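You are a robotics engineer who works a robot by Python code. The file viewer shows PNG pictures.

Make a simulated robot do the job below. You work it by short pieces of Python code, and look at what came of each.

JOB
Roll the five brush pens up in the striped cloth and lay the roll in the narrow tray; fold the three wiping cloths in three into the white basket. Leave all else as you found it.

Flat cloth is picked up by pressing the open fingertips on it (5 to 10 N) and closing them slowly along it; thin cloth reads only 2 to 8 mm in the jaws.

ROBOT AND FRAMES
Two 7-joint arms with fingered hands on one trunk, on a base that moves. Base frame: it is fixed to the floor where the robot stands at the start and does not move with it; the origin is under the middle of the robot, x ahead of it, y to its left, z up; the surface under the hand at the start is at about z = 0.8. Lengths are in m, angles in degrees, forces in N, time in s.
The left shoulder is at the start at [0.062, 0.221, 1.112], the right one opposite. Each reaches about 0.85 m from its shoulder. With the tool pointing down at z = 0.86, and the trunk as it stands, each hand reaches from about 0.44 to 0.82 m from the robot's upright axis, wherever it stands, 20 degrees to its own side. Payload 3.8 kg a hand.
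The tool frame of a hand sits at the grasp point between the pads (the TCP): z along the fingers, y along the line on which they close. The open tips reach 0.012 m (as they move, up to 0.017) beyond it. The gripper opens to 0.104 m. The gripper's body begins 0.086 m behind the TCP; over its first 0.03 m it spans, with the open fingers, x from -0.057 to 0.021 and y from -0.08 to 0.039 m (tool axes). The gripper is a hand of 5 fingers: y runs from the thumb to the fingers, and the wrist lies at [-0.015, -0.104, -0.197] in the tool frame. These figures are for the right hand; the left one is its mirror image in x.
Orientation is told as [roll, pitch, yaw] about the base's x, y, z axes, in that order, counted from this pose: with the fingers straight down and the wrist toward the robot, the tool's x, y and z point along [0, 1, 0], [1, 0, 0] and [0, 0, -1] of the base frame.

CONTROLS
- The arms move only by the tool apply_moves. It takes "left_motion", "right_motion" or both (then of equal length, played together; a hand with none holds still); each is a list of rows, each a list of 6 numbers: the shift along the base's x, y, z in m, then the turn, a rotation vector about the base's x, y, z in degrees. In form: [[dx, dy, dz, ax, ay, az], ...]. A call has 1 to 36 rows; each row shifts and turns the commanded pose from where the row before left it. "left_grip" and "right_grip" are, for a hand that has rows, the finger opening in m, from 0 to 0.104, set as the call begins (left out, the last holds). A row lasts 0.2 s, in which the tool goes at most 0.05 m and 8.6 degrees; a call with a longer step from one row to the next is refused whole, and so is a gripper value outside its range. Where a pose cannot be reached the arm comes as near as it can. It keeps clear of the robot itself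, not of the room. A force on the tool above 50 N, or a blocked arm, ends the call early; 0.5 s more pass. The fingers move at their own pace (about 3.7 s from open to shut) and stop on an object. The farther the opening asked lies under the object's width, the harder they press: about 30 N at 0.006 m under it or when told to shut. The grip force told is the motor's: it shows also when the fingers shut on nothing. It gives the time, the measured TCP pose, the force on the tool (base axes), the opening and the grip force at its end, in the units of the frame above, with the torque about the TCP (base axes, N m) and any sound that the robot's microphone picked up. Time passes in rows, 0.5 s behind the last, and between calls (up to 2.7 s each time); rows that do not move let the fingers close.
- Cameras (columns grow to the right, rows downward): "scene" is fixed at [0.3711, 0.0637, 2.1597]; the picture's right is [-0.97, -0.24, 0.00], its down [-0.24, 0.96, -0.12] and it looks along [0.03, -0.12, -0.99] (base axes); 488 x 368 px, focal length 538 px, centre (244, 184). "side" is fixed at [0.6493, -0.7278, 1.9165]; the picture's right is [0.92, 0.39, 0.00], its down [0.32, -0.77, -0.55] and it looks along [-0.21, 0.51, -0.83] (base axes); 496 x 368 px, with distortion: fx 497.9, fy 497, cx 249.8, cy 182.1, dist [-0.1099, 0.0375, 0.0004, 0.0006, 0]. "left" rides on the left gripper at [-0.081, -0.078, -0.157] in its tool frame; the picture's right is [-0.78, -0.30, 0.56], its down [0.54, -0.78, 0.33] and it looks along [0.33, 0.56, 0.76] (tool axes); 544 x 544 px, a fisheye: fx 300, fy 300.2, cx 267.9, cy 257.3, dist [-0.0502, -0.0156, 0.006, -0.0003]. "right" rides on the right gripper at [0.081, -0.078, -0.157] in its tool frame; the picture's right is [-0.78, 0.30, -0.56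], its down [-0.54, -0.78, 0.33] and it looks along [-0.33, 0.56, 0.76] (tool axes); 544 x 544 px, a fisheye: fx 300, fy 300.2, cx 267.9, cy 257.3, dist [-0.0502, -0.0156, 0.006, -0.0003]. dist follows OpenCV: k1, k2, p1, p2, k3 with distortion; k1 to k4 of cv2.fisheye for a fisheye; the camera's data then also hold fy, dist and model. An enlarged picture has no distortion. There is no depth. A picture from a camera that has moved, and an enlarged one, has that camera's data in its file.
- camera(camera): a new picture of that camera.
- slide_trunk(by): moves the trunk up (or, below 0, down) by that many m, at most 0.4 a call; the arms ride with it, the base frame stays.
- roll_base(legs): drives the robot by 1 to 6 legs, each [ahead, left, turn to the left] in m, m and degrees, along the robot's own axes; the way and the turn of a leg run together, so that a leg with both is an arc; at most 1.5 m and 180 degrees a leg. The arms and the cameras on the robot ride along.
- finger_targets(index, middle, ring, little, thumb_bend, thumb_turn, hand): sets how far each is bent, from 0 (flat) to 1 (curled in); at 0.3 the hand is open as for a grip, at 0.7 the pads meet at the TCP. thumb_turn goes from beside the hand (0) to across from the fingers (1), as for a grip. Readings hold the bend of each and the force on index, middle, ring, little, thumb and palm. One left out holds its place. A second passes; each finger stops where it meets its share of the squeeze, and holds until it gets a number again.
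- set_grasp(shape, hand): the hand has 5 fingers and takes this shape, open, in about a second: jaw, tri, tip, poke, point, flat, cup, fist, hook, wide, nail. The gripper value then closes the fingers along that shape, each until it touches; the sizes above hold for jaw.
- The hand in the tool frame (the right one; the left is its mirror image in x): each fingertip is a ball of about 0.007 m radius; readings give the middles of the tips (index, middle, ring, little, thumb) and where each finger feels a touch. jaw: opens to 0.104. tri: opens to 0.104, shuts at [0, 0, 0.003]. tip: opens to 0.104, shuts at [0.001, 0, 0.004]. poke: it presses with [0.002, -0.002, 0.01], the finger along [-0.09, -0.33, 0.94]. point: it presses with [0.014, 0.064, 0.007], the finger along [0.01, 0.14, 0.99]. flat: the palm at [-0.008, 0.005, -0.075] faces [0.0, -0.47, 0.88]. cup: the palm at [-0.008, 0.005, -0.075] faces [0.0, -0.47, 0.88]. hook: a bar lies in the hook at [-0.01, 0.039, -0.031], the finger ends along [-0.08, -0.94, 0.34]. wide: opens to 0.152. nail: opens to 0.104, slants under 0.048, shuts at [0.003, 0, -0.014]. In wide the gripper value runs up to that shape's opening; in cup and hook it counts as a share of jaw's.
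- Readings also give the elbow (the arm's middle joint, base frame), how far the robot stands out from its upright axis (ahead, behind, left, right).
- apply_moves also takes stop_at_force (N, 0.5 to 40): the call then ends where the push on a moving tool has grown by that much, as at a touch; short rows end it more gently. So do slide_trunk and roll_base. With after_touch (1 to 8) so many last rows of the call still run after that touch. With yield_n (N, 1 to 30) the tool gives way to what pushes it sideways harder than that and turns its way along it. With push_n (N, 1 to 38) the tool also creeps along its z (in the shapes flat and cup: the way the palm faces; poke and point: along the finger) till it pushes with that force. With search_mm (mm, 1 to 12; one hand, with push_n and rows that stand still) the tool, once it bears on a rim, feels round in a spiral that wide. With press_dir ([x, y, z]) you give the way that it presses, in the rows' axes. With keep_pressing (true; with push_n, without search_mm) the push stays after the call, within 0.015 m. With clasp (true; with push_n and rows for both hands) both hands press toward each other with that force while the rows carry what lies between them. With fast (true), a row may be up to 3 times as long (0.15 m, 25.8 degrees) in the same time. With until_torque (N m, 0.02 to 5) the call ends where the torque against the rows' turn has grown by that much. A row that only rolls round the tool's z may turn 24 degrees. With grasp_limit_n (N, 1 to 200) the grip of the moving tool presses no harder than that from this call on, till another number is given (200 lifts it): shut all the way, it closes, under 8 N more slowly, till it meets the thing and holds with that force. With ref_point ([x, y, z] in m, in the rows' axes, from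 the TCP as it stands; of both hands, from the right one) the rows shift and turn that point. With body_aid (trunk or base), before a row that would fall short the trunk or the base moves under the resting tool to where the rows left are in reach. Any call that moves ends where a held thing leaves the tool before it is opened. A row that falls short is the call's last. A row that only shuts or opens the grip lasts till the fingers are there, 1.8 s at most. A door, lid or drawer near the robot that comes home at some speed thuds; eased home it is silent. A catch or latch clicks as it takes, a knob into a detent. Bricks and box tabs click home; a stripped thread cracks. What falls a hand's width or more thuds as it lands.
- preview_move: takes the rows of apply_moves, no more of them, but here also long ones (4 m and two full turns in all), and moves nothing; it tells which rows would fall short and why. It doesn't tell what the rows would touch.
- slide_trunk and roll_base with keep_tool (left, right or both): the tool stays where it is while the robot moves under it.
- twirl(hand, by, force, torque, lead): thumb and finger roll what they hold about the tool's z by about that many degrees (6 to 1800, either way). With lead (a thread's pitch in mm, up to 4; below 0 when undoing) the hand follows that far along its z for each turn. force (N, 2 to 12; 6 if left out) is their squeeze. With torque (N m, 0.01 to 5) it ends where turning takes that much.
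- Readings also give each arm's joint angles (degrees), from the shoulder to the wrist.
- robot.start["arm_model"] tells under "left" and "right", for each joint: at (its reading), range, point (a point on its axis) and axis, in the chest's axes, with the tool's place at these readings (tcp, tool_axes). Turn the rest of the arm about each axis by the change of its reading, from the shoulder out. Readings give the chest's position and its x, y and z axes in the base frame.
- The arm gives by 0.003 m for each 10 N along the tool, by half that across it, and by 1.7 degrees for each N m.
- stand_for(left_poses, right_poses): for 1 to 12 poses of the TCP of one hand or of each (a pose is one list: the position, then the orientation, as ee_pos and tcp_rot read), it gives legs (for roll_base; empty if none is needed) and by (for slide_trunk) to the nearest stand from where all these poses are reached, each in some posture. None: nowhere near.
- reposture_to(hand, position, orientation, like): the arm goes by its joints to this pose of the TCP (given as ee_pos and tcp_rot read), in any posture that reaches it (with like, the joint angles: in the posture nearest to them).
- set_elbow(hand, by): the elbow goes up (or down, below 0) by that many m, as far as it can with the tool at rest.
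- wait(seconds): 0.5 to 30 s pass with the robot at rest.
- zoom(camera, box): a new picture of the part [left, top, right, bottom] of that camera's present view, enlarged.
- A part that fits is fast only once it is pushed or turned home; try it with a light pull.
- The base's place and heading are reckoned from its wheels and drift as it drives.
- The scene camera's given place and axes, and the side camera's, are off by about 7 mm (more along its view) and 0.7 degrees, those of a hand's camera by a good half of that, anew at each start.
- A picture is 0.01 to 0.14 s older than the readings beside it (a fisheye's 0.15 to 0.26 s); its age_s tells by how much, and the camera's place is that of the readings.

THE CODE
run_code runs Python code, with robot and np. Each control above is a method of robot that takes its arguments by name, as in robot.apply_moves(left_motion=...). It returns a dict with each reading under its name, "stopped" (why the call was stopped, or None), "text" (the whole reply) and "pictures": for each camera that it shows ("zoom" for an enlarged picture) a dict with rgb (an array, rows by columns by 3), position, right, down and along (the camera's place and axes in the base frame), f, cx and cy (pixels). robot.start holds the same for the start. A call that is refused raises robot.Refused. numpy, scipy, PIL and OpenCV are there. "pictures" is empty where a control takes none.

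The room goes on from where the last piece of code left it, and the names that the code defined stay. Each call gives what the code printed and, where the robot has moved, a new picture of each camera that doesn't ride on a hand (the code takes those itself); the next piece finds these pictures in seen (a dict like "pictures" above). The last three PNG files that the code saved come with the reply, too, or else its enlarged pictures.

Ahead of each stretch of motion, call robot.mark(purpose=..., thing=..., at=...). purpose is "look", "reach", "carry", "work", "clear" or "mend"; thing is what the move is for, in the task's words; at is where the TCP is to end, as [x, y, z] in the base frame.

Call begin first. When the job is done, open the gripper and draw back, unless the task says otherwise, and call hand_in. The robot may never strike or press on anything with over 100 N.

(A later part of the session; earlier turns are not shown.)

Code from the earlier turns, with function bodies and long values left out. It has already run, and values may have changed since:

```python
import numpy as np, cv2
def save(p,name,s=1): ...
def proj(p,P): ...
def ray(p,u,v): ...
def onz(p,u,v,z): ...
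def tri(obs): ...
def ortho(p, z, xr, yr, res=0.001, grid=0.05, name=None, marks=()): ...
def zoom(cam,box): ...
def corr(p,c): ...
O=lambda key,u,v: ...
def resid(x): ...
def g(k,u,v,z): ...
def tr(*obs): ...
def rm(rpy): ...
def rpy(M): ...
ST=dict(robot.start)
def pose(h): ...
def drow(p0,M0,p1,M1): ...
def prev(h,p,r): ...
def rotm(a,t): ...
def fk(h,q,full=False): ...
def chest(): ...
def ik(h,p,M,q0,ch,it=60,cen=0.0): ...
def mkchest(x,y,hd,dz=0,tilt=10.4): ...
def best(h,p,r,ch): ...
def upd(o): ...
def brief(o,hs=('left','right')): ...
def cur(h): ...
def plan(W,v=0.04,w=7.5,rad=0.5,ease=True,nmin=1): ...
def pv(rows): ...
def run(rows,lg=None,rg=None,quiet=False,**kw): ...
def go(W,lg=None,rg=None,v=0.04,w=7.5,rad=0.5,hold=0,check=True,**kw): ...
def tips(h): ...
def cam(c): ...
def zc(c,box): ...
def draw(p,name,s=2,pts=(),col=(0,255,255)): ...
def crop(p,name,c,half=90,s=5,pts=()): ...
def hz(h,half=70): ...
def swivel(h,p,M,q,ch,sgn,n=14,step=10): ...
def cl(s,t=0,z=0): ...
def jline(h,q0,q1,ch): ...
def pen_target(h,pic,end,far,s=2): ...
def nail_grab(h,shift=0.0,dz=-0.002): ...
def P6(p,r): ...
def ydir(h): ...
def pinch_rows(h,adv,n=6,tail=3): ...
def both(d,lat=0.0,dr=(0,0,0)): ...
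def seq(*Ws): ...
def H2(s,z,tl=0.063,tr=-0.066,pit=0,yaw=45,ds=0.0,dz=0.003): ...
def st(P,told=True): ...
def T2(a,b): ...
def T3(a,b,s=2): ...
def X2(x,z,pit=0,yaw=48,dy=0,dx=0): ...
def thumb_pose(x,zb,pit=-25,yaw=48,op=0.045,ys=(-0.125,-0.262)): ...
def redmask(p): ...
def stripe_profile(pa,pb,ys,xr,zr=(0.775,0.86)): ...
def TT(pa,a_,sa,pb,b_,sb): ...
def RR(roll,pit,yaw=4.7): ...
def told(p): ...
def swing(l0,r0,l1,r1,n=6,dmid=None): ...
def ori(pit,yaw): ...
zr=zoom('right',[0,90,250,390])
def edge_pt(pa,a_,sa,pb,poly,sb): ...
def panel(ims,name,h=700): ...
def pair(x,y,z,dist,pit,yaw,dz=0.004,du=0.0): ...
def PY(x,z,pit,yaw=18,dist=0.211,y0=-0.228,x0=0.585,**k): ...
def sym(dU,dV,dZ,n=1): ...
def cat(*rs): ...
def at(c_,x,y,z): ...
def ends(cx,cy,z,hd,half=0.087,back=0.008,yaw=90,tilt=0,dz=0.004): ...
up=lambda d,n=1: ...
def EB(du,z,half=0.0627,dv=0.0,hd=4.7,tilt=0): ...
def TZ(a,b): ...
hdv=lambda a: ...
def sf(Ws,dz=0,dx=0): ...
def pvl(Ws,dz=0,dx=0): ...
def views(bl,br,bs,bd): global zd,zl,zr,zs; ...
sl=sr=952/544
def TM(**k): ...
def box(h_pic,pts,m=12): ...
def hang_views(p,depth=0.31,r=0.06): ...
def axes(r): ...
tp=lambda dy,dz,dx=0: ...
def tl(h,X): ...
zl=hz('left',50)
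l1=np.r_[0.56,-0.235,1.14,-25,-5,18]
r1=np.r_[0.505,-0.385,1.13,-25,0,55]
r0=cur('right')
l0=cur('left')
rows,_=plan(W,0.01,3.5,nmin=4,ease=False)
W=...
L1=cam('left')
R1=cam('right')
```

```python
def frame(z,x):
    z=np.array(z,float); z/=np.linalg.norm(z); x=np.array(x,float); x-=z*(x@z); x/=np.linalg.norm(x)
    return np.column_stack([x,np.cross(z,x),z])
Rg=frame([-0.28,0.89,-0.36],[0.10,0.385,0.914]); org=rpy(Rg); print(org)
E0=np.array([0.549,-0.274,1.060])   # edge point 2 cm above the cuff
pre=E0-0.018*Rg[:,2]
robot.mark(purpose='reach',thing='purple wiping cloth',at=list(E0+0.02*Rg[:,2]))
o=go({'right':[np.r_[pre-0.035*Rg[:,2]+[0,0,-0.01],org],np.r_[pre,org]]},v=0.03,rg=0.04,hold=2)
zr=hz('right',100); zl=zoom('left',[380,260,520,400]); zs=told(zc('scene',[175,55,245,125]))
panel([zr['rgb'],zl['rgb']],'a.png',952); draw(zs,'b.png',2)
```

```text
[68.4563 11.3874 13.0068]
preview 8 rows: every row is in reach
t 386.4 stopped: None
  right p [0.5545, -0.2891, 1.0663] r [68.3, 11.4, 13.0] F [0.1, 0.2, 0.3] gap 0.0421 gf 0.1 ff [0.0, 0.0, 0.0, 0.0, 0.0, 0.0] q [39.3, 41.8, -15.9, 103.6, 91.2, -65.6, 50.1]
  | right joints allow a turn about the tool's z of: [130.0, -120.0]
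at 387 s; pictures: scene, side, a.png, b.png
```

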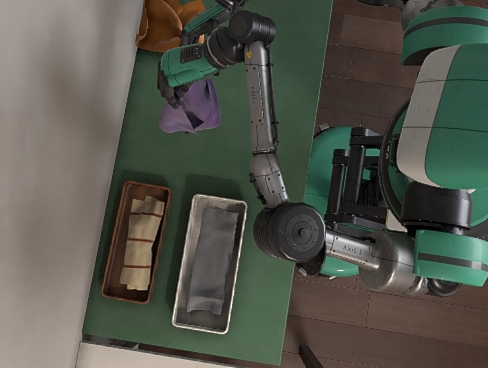

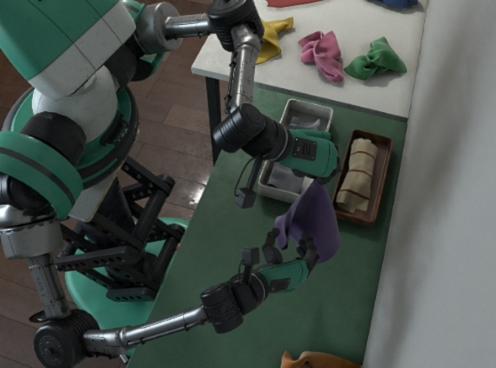

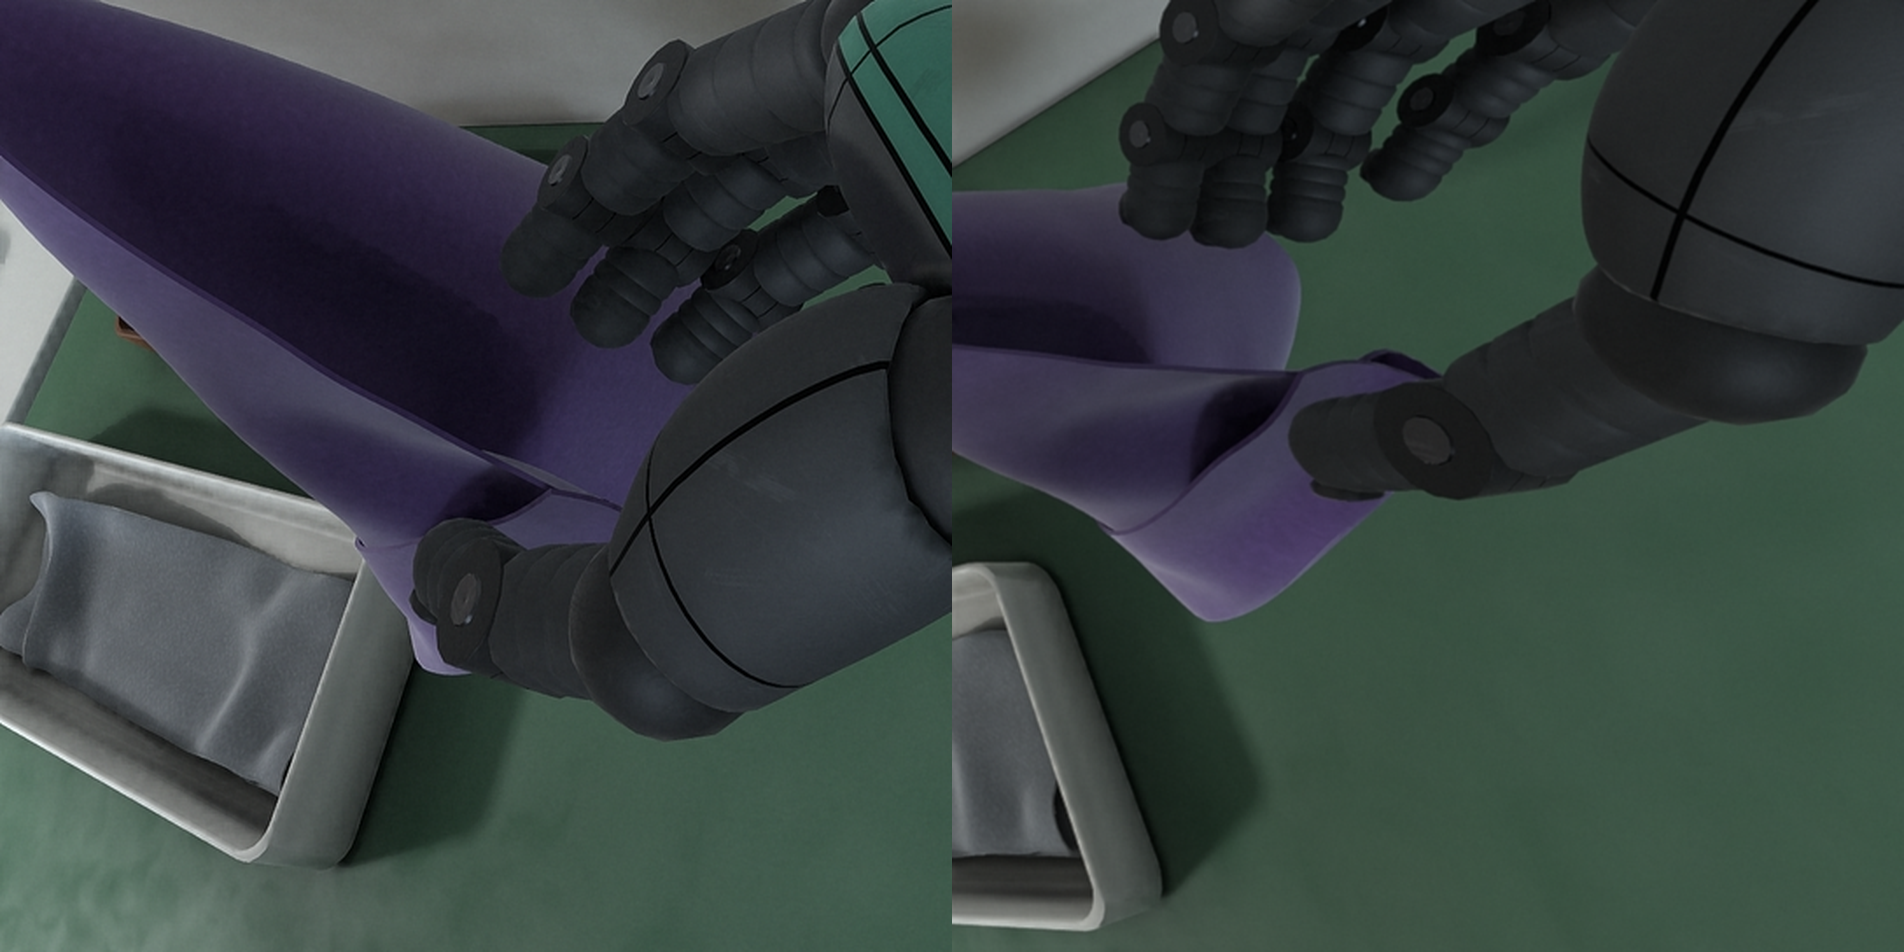

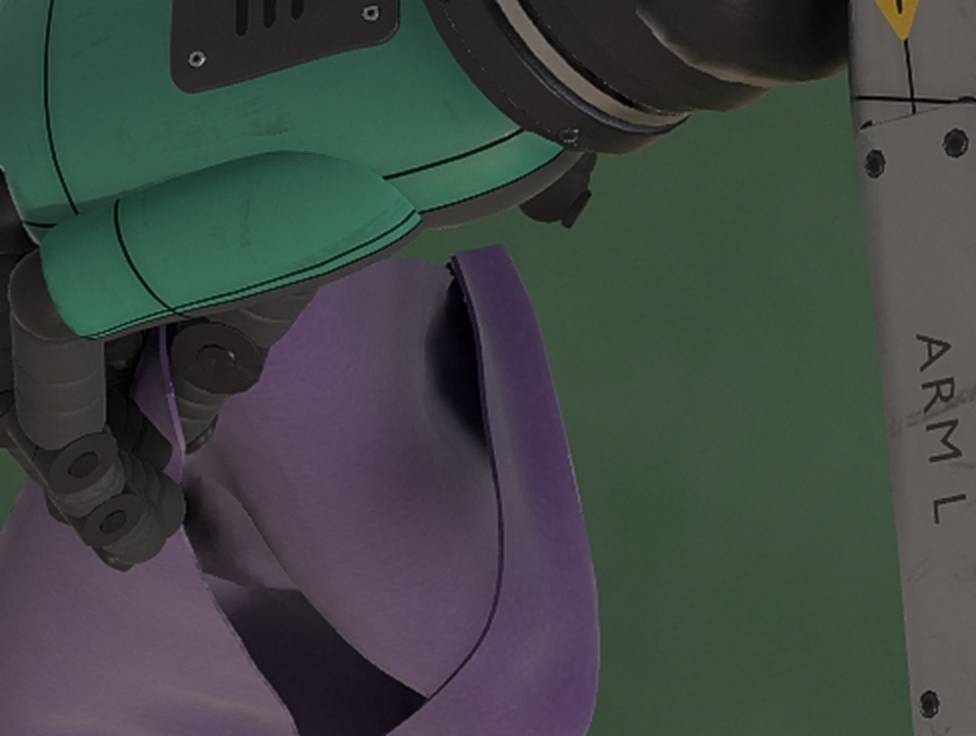

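```python
zr=hz('right',100); zl=zoom('left',[380,260,520,400]); panel([zr['rgb'],zl['rgb']],'a.png',952)
X,e=TT(zr,(450,565),sr,zl,(372,440),sl); print('thumb',e,tl('right',X))
X,e=TT(zr,(537,262),sr,zl,(210,207),sl); print('index',e,tl('right',X))
X,e=TT(zr,(605,312),sr,zl,(280,212),sl); print('middle',e,tl('right',X))
print(ST['right_fingertips'])
X,e=TT(zr,(551,490),sr,zl,(347,374),sl); print('B',e,tl('right',X))
for p_ in [(200,292),(300,358),(400,415),(480,452)]:
    a2=edge_pt(zr,p_,sr,zl,[(0,346),(100,357),(200,367),(300,372),(347,374)],sl); print('DB',p_,round(a2[1],4),a2[2].round(),tl('right',a2[0]))
for p_ in [(495,520),(400,545)]:
    a2=edge_pt(zr,p_,sr,zl,[(347,374),(315,425),(270,460),(225,505),(165,530)],sl); print('hem',p_,round(a2[1],4),a2[2].round(),tl('right',a2[0]))
print('pinch',tl('right',cur('left')[:3]))
```

```text
thumb 0.002 [-0.0057 -0.0219  0.0156]
index 0.0019 [-0.0004  0.0335  0.0127]
middle 0.0016 [-0.0156  0.0316  0.0105]
[[0.0062, 0.0271, 0.0046], [-0.0108, 0.0263, 0.0037], [-0.0273, 0.0283, 0.0006], [-0.0423, 0.0292, -0.0125], [-0.0004, -0.0279, 0.0028]]
B 0.0026 [-0.0277  0.0039  0.0303]
DB (200, 292) 0.0006 [  0. 346.] [0.0457 0.0094 0.0414]
DB (300, 358) 0.0001 [ 83. 355.] [0.0239 0.0098 0.0437]
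DB (400, 415) 0.0 [169. 364.] [0.0007 0.0109 0.0457]
DB (480, 452) 0.0001 [228. 368.] [-0.021   0.0157  0.0522]
hem (495, 520) 0.0 [347. 374.] [-0.0098 -0.01    0.015 ]
hem (400, 545) 0.0 [321. 416.] [ 0.0061 -0.0223  0.0117]
pinch [0.1275 0.0114 0.0289]
at 387 s; pictures: a.png
```

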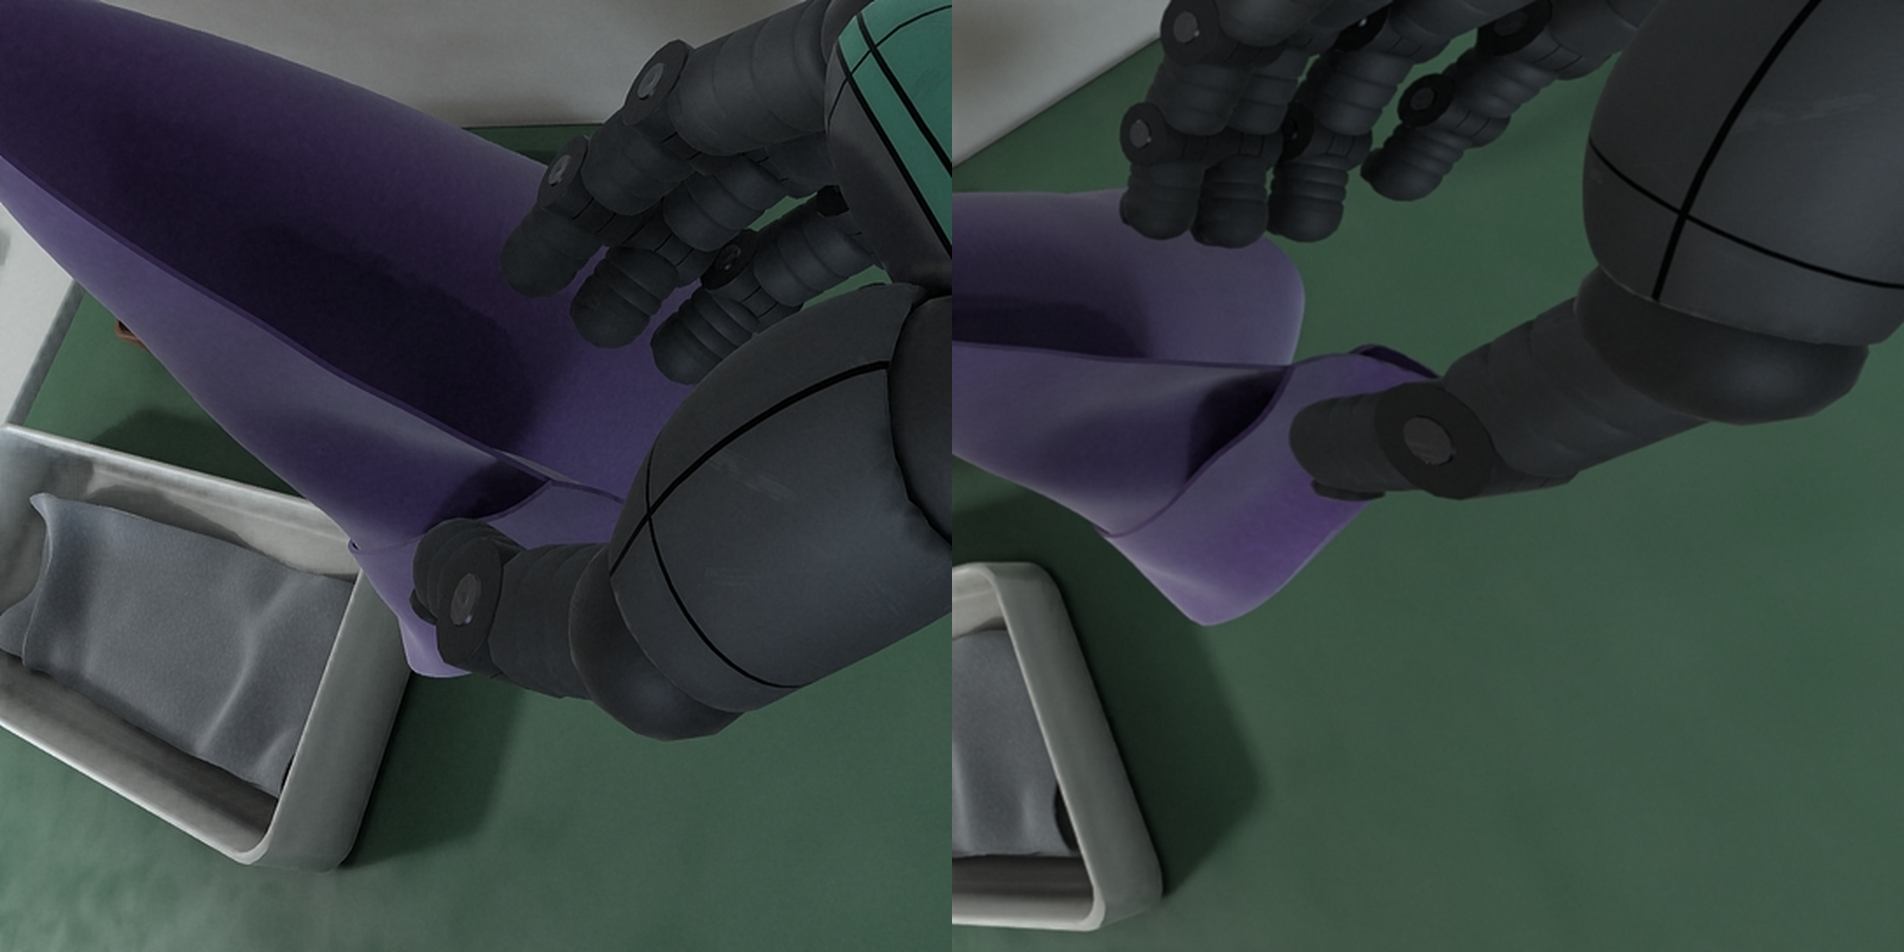

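```python
r0=cur('right'); xr,yr,zr_=rm(r0[3:]).T
rp=lambda dx,dy,dz:np.r_[r0[:3]+xr*dx+yr*dy+zr_*dz,org]
o=go({'right':[rp(0.002,0.001,0.041)]},v=0.016,rg=0.026)
o=run({'right':[list(yr*0.001)+[0,0,0]]*2+[[0]*6]},rg=0.006)
zr=hz('right',80); zl=zoom('left',[380,260,520,400]); panel([zr['rgb'],zl['rgb']],'a.png',952)
```

```text
preview 4 rows: every row is in reach
t 388.2 stopped: None
  right p [0.5439, -0.252, 1.053] r [68.7, 11.4, 13.0] F [0.1, 0.1, 0.3] gap 0.0261 gf 0.1 ff [0.0, 0.0, 0.0, 0.0, 0.1, 0.0] q [38.3, 39.3, -19.4, 106.8, 86.1, -62.0, 53.9]
  | right joints allow a turn about the tool's z of: [140.0, -130.0]
t 389.3 stopped: None
  right p [0.5458, -0.2514, 1.0528] r [68.7, 11.4, 13.0] F [0.1, 0.2, 0.1] gap 0.0078 gf 6.8 ff [0.1, 0.0, 0.0, 0.1, 0.1, 0.0] q [38.5, 39.2, -19.5, 106.5, 86.1, -62.0, 53.7]
  | right joints allow a turn about the tool's z of: [140.0, -130.0]
at 390 s; pictures: scene, side, a.png
```

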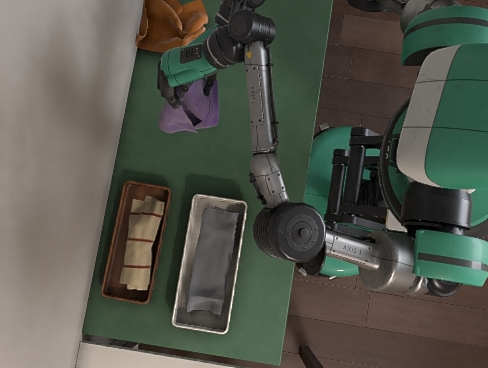

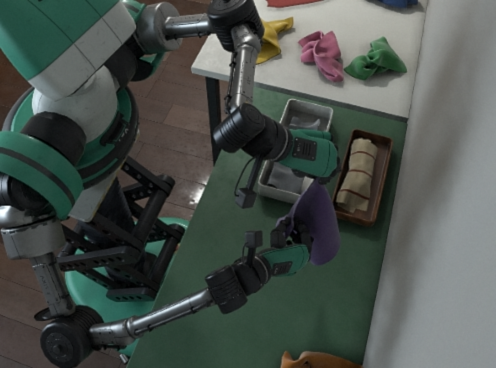

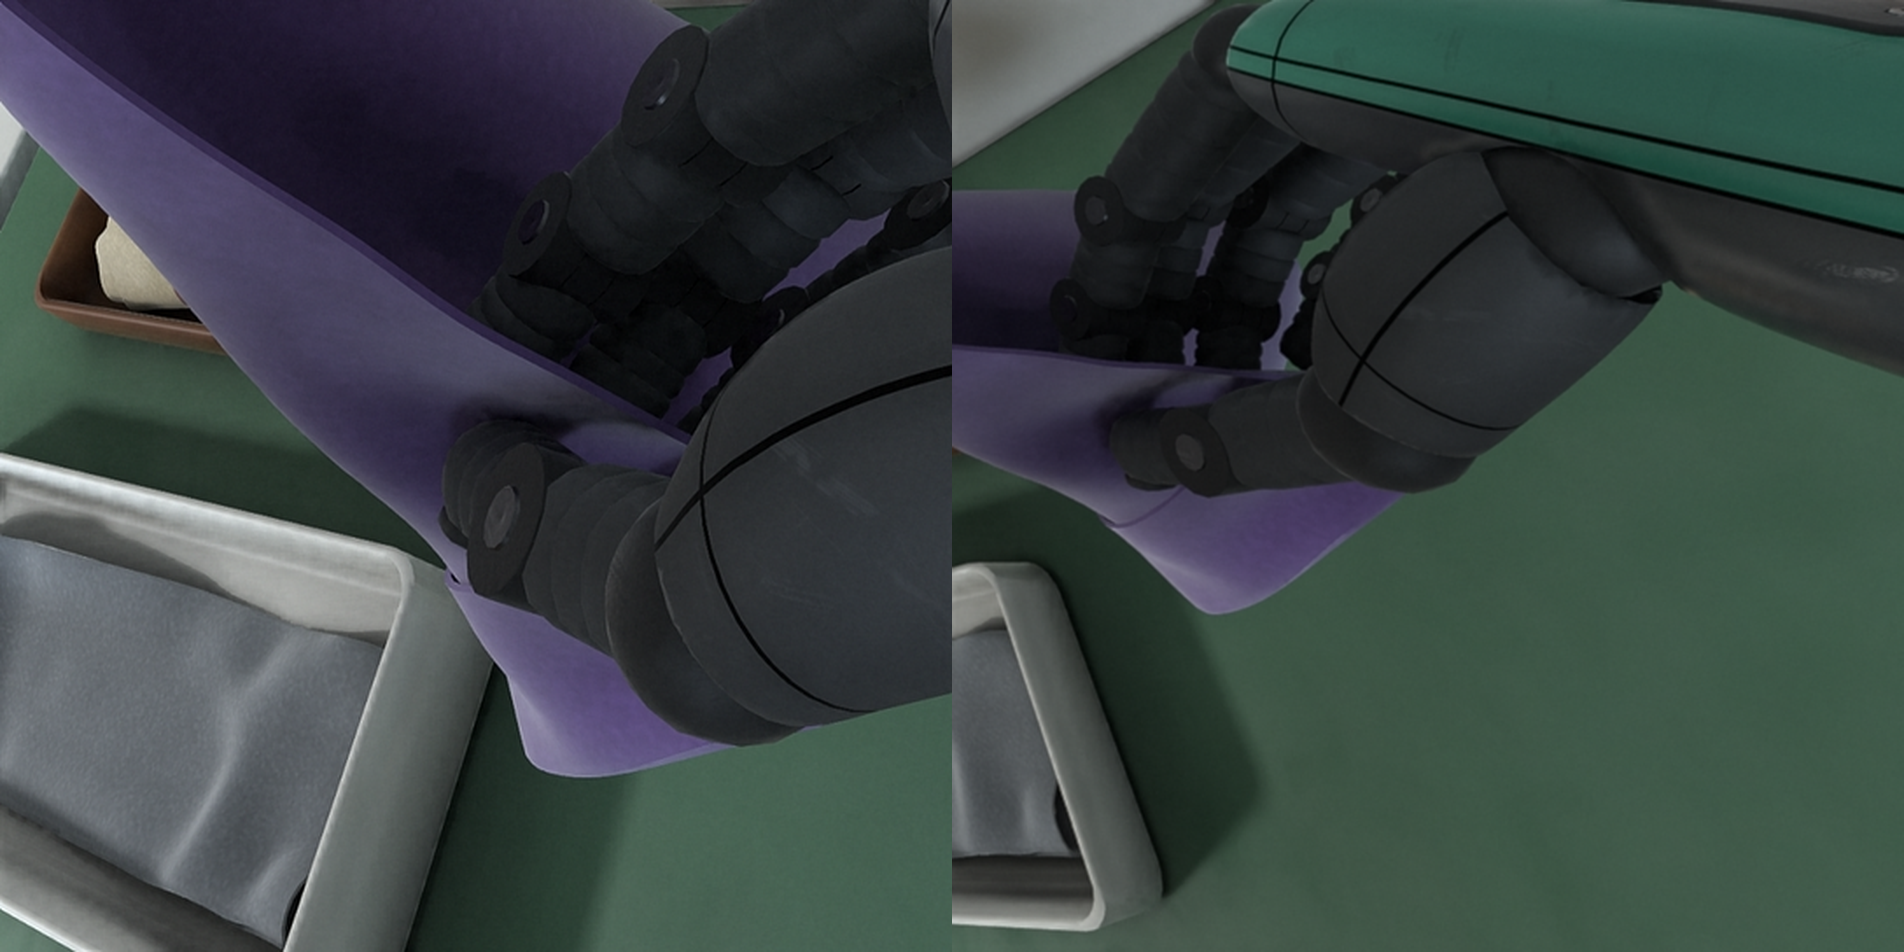

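```python
robot.mark(purpose='work',thing='purple wiping cloth',at=list(cur('right')[:3]-0.09*xr))
step=(-xr*0.058-yr*0.003+zr_*0.003)/12
o=run({'right':[list(step)+[0,0,0]]*12},stop_at_force=3)
zr=hz('right',80); zl=zoom('left',[380,260,520,400]); panel([zr['rgb'],zl['rgb']],'a.png',952)
zs=told(zc('scene',[175,65,245,135])); zd=told(zc('side',[262,205,332,275])); panel([zs['rgb'],zd['rgb']],'b.png',736)
print(np.linalg.norm(cur('left')[:3]-cur('right')[:3]), ST['left_ft_force'])
```

```text
t 392.5 stopped: None
  right p [0.5367, -0.2732, 0.9997] r [68.7, 11.4, 12.9] F [0.4, 0.4, 0.5] gap 0.0059 gf 0.1 ff [0.0, 0.0, 0.0, 0.1, 0.1, 0.1] q [29.2, 40.9, -16.7, 106.3, 88.8, -58.8, 45.3]
  | right joints allow a turn about the tool's z of: [150.0, -130.0]
0.18440745646529585 [0.4, -0.1, -1.1]
at 394 s; pictures: scene, side, a.png, b.png
```

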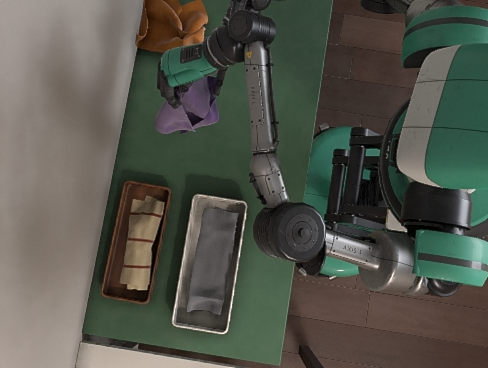

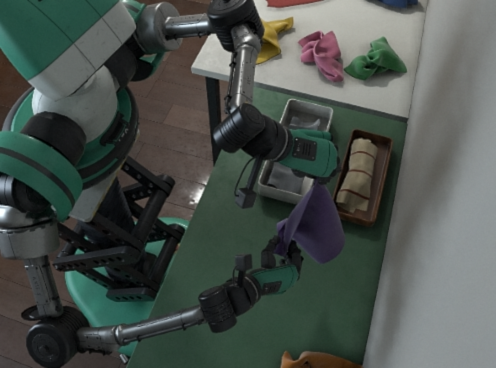

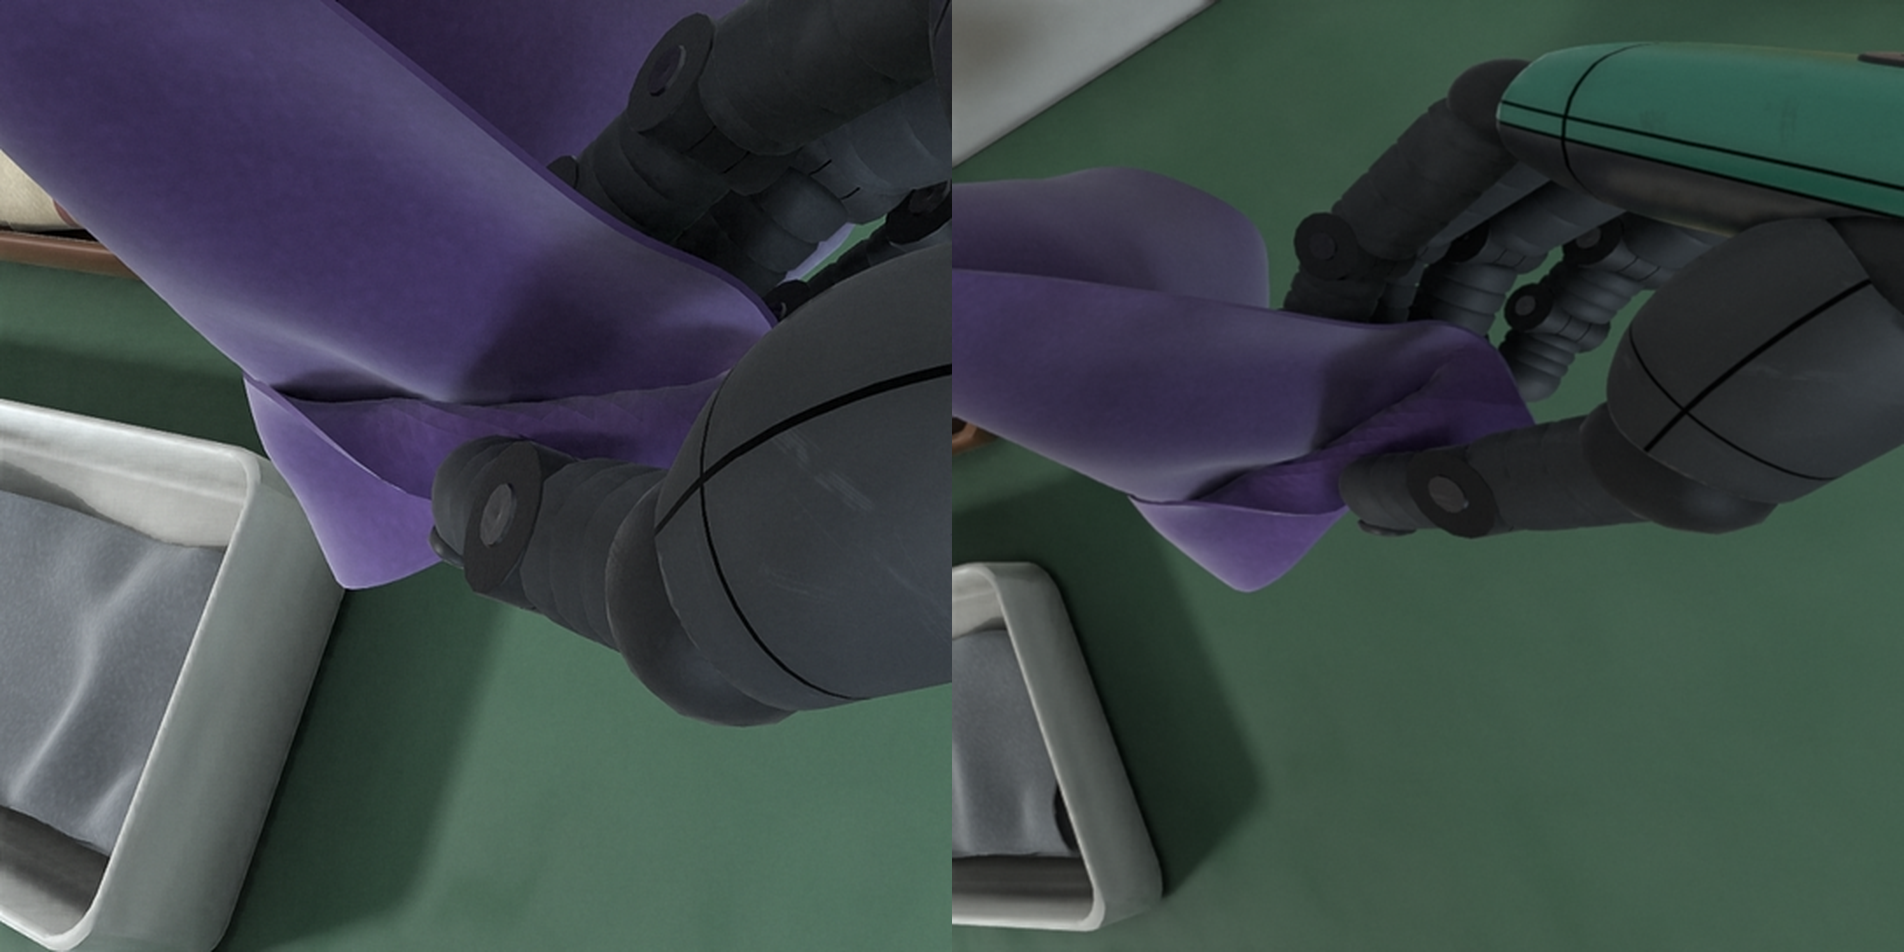

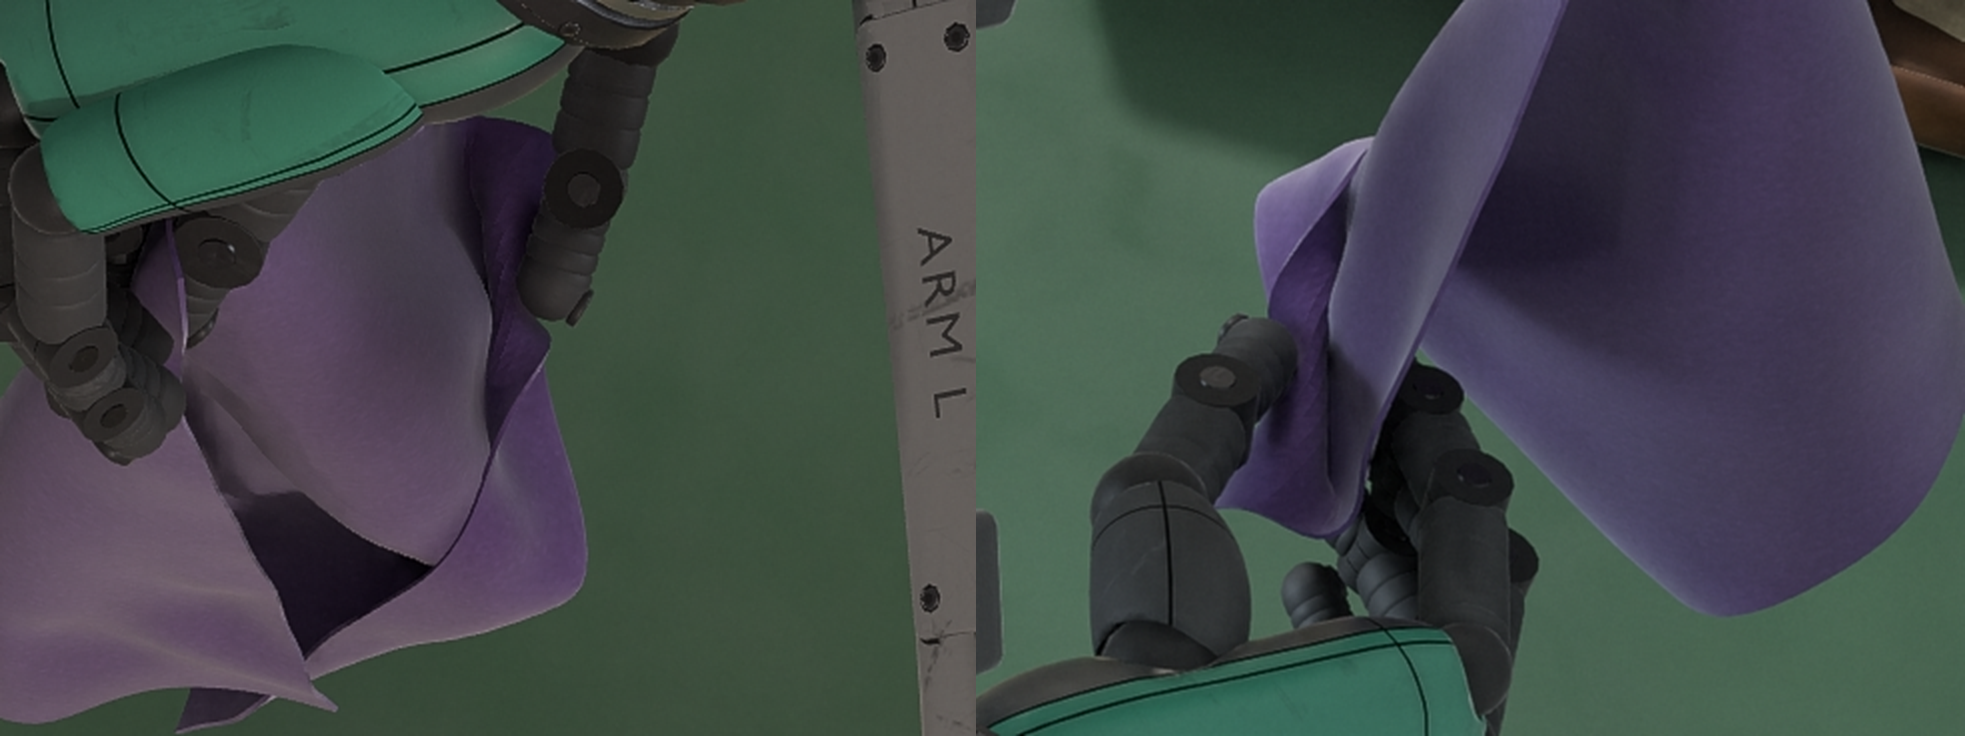

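```python
step=(-xr*0.030-yr*0.002-zr_*0.005)/5
o=run({'right':[list(step)+[0,0,0]]*5})
zr=hz('right',80); zl=zoom('left',[380,260,520,400]); panel([zr['rgb'],zl['rgb']],'a.png',952)
zs=told(zc('scene',[175,65,245,135])); zd=told(zc('side',[262,215,332,285])); panel([zs['rgb'],zd['rgb']],'b.png',736)
print(np.linalg.norm(cur('left')[:3]-cur('right')[:3]), ST['left_ft_force'])
```

```text
t 395.0 stopped: None
  right p [0.5333, -0.2901, 0.9751] r [68.8, 11.3, 12.9] F [0.2, 0.3, 0.2] gap 0.0059 gf 0.0 ff [0.0, 0.0, 0.0, 0.0, 0.0, 0.1] q [24.9, 41.7, -14.6, 105.2, 91.3, -58.0, 40.1]
  | right joints allow a turn about the tool's z of: [150.0, -120.0]
0.21373630950308842 [0.4, 0.1, -1.1]
at 396 s; pictures: scene, side, a.png, b.png
```

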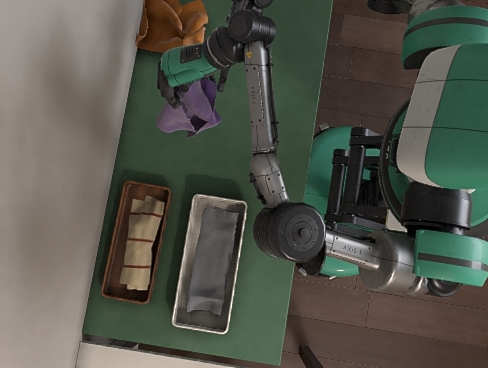

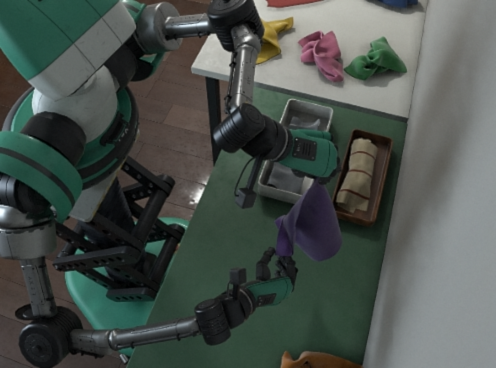

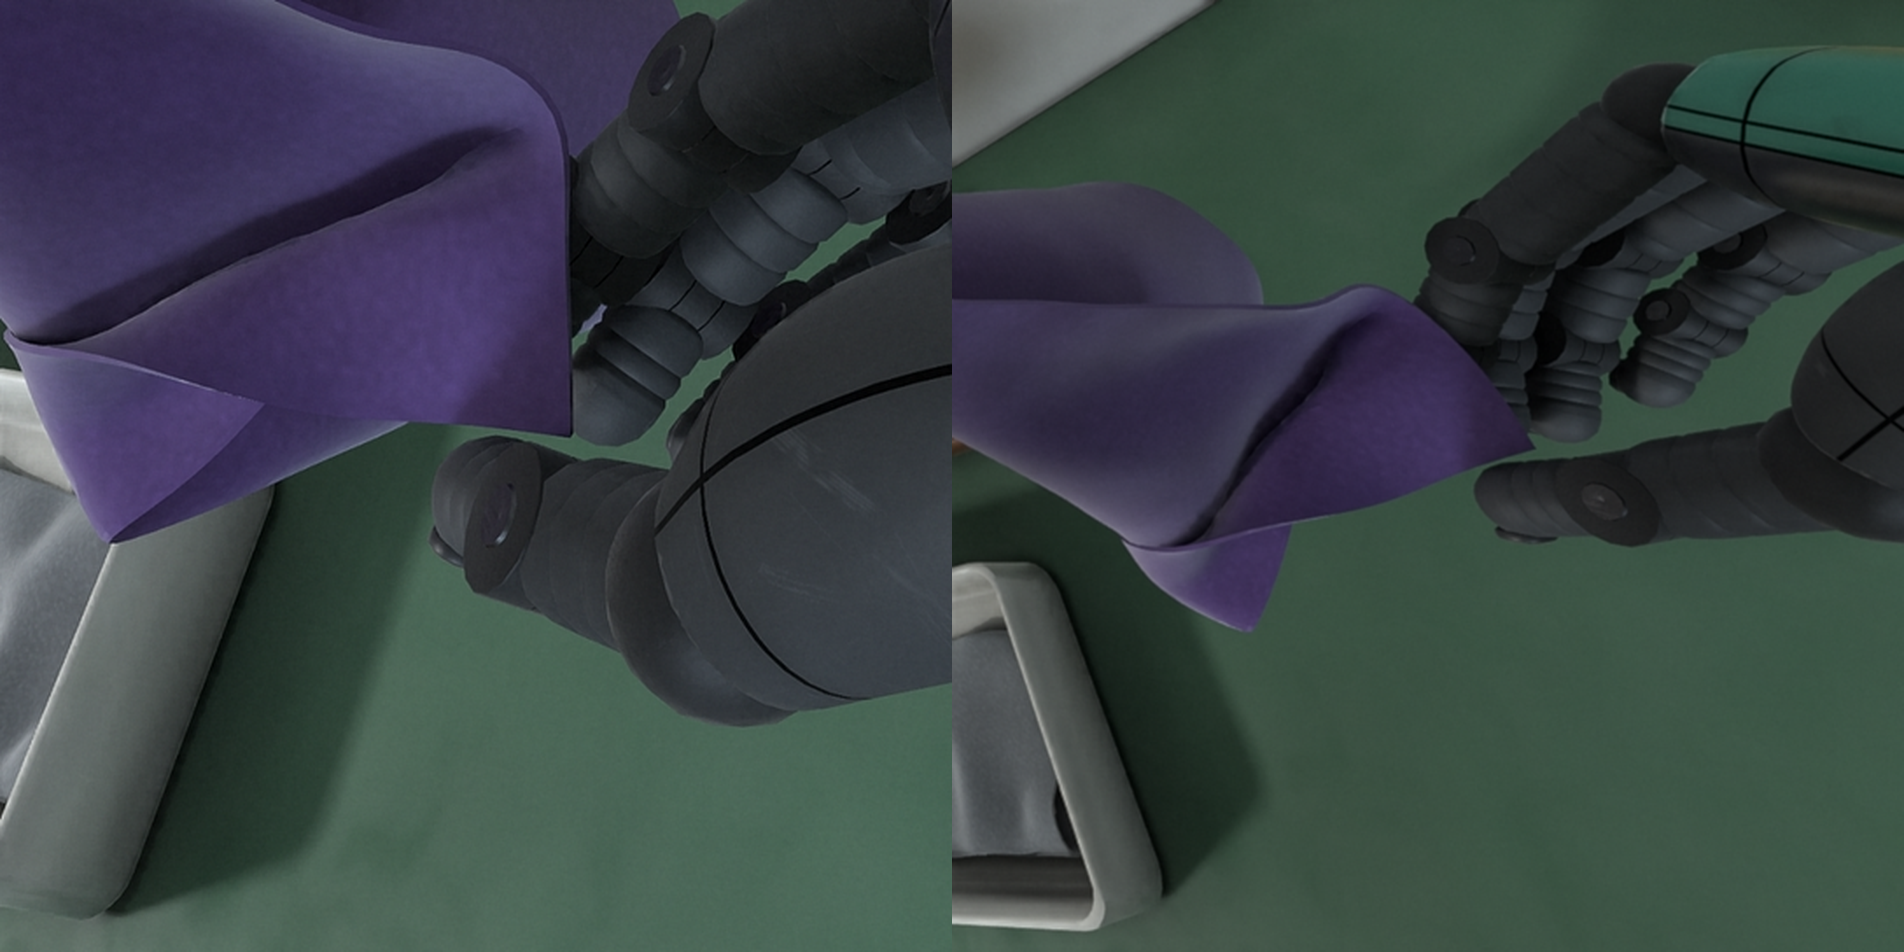

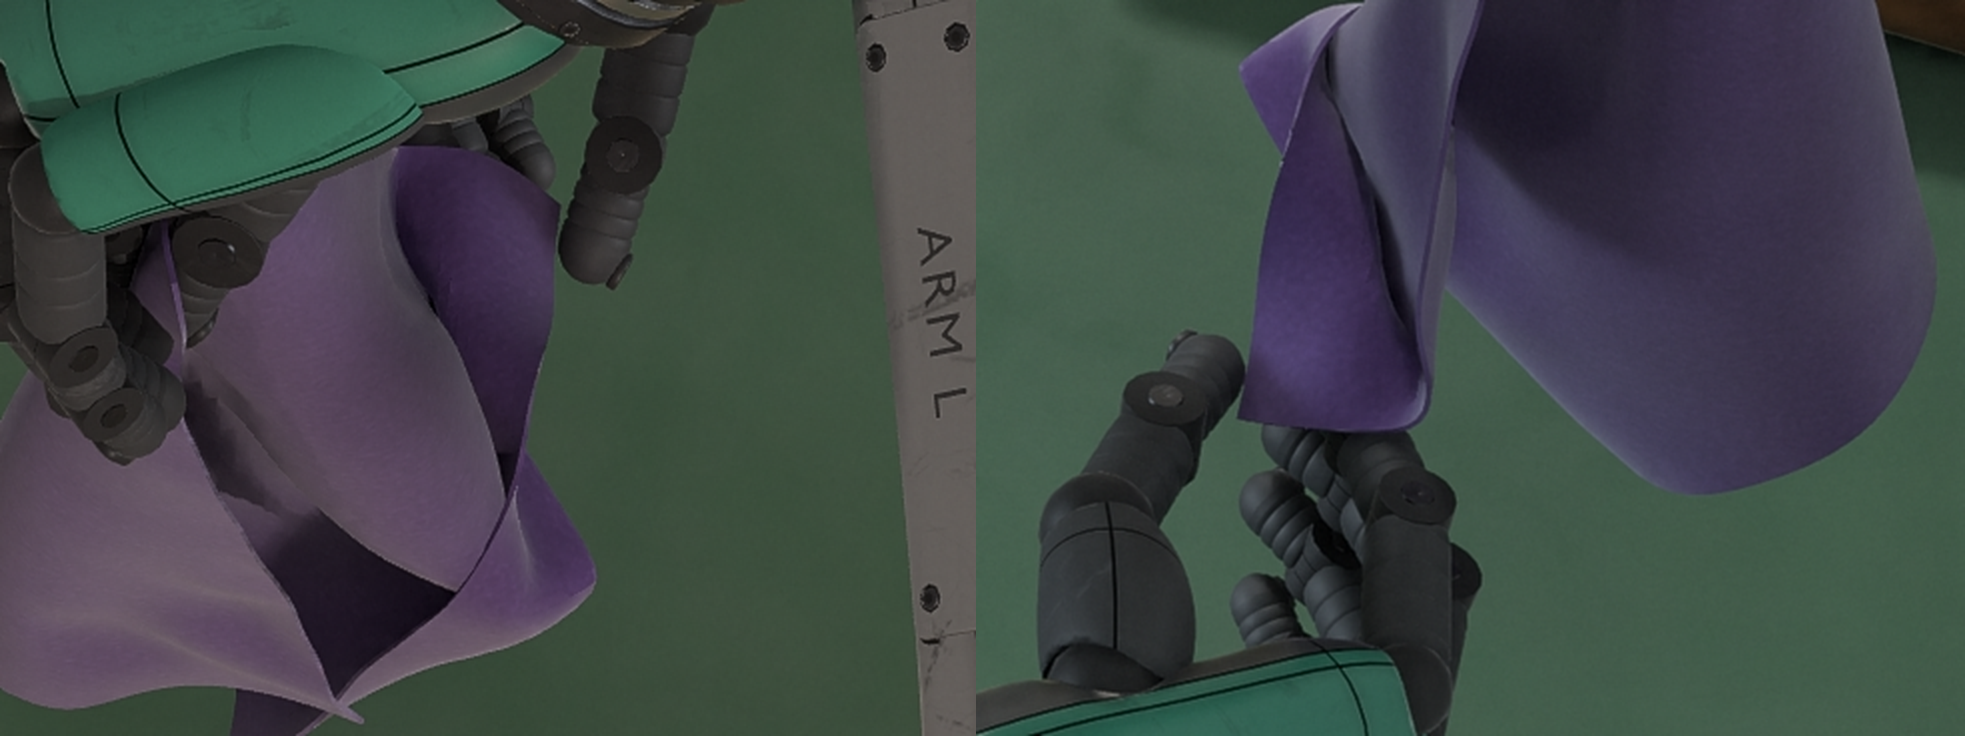

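```python
zr=hz('right',80); zl=zoom('left',[380,260,520,400]); panel([zr['rgb'],zl['rgb']],'a.png',952)
zs=told(zc('scene',[175,65,245,135])); zd=told(zc('side',[262,215,332,285])); panel([zs['rgb'],zd['rgb']],'b.png',736)
for nm,k in [('thumb',dict(r=(483,485),l=(555,490))),('thumb rs',dict(r=(483,485),s=(593,250))),('thumb rd',dict(r=(483,485),d=(235,365))),('B',dict(r=(571,435),l=(582,448))),('B rs',dict(r=(571,435),s=(558,205))),('B rd',dict(r=(571,435),d=(262,418))),('bend',dict(r=(545,95),l=(420,287))),('BA',dict(r=(265,403),l=(338,522))),('BA rs',dict(r=(265,403),s=(515,485)))]:
    X,e=TM(**k); print(nm,X,e,tl('right',X))
print(ST['right_fingertips'])
```

```text
thumb [ 0.5237 -0.2817  0.9696] [0.0025 0.0025] [-0.0027 -0.0063  0.0121]
thumb rs [ 0.5217 -0.2864  0.9744] [0.0039 0.0039] [-0.0003 -0.0101  0.0068]
thumb rd [ 0.5214 -0.2881  0.9807] [0.0045 0.0045] [ 0.0047 -0.012   0.0031]
B [ 0.5322 -0.2901  0.9675] [0.0032 0.0032] [-0.0071  0.0004  0.003 ]
B rs [ 0.5312 -0.295   0.9729] [0.0033 0.0033] [-0.0041 -0.0026 -0.003 ]
B rd [ 0.5302 -0.2976  0.9813] [0.0045 0.0045] [ 0.0024 -0.0058 -0.008 ]
bend [ 0.5701 -0.2823  0.9865] [0.0021 0.0021] [ 0.0171  0.0346 -0.0073]
BA [ 0.5246 -0.2332  0.9662] [0.0035 0.0035] [0.0134 0.0059 0.0564]
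BA rs [ 0.5252 -0.2337  0.9663] [0.003 0.003] [0.0133 0.0063 0.0557]
[[0.0061, 0.0111, 0.0037], [-0.011, 0.0095, 0.0037], [-0.0264, 0.0099, 0.0012], [-0.0429, 0.0126, -0.0117], [0.0001, -0.0118, 0.002]]
at 399 s; pictures: a.png, b.png
```

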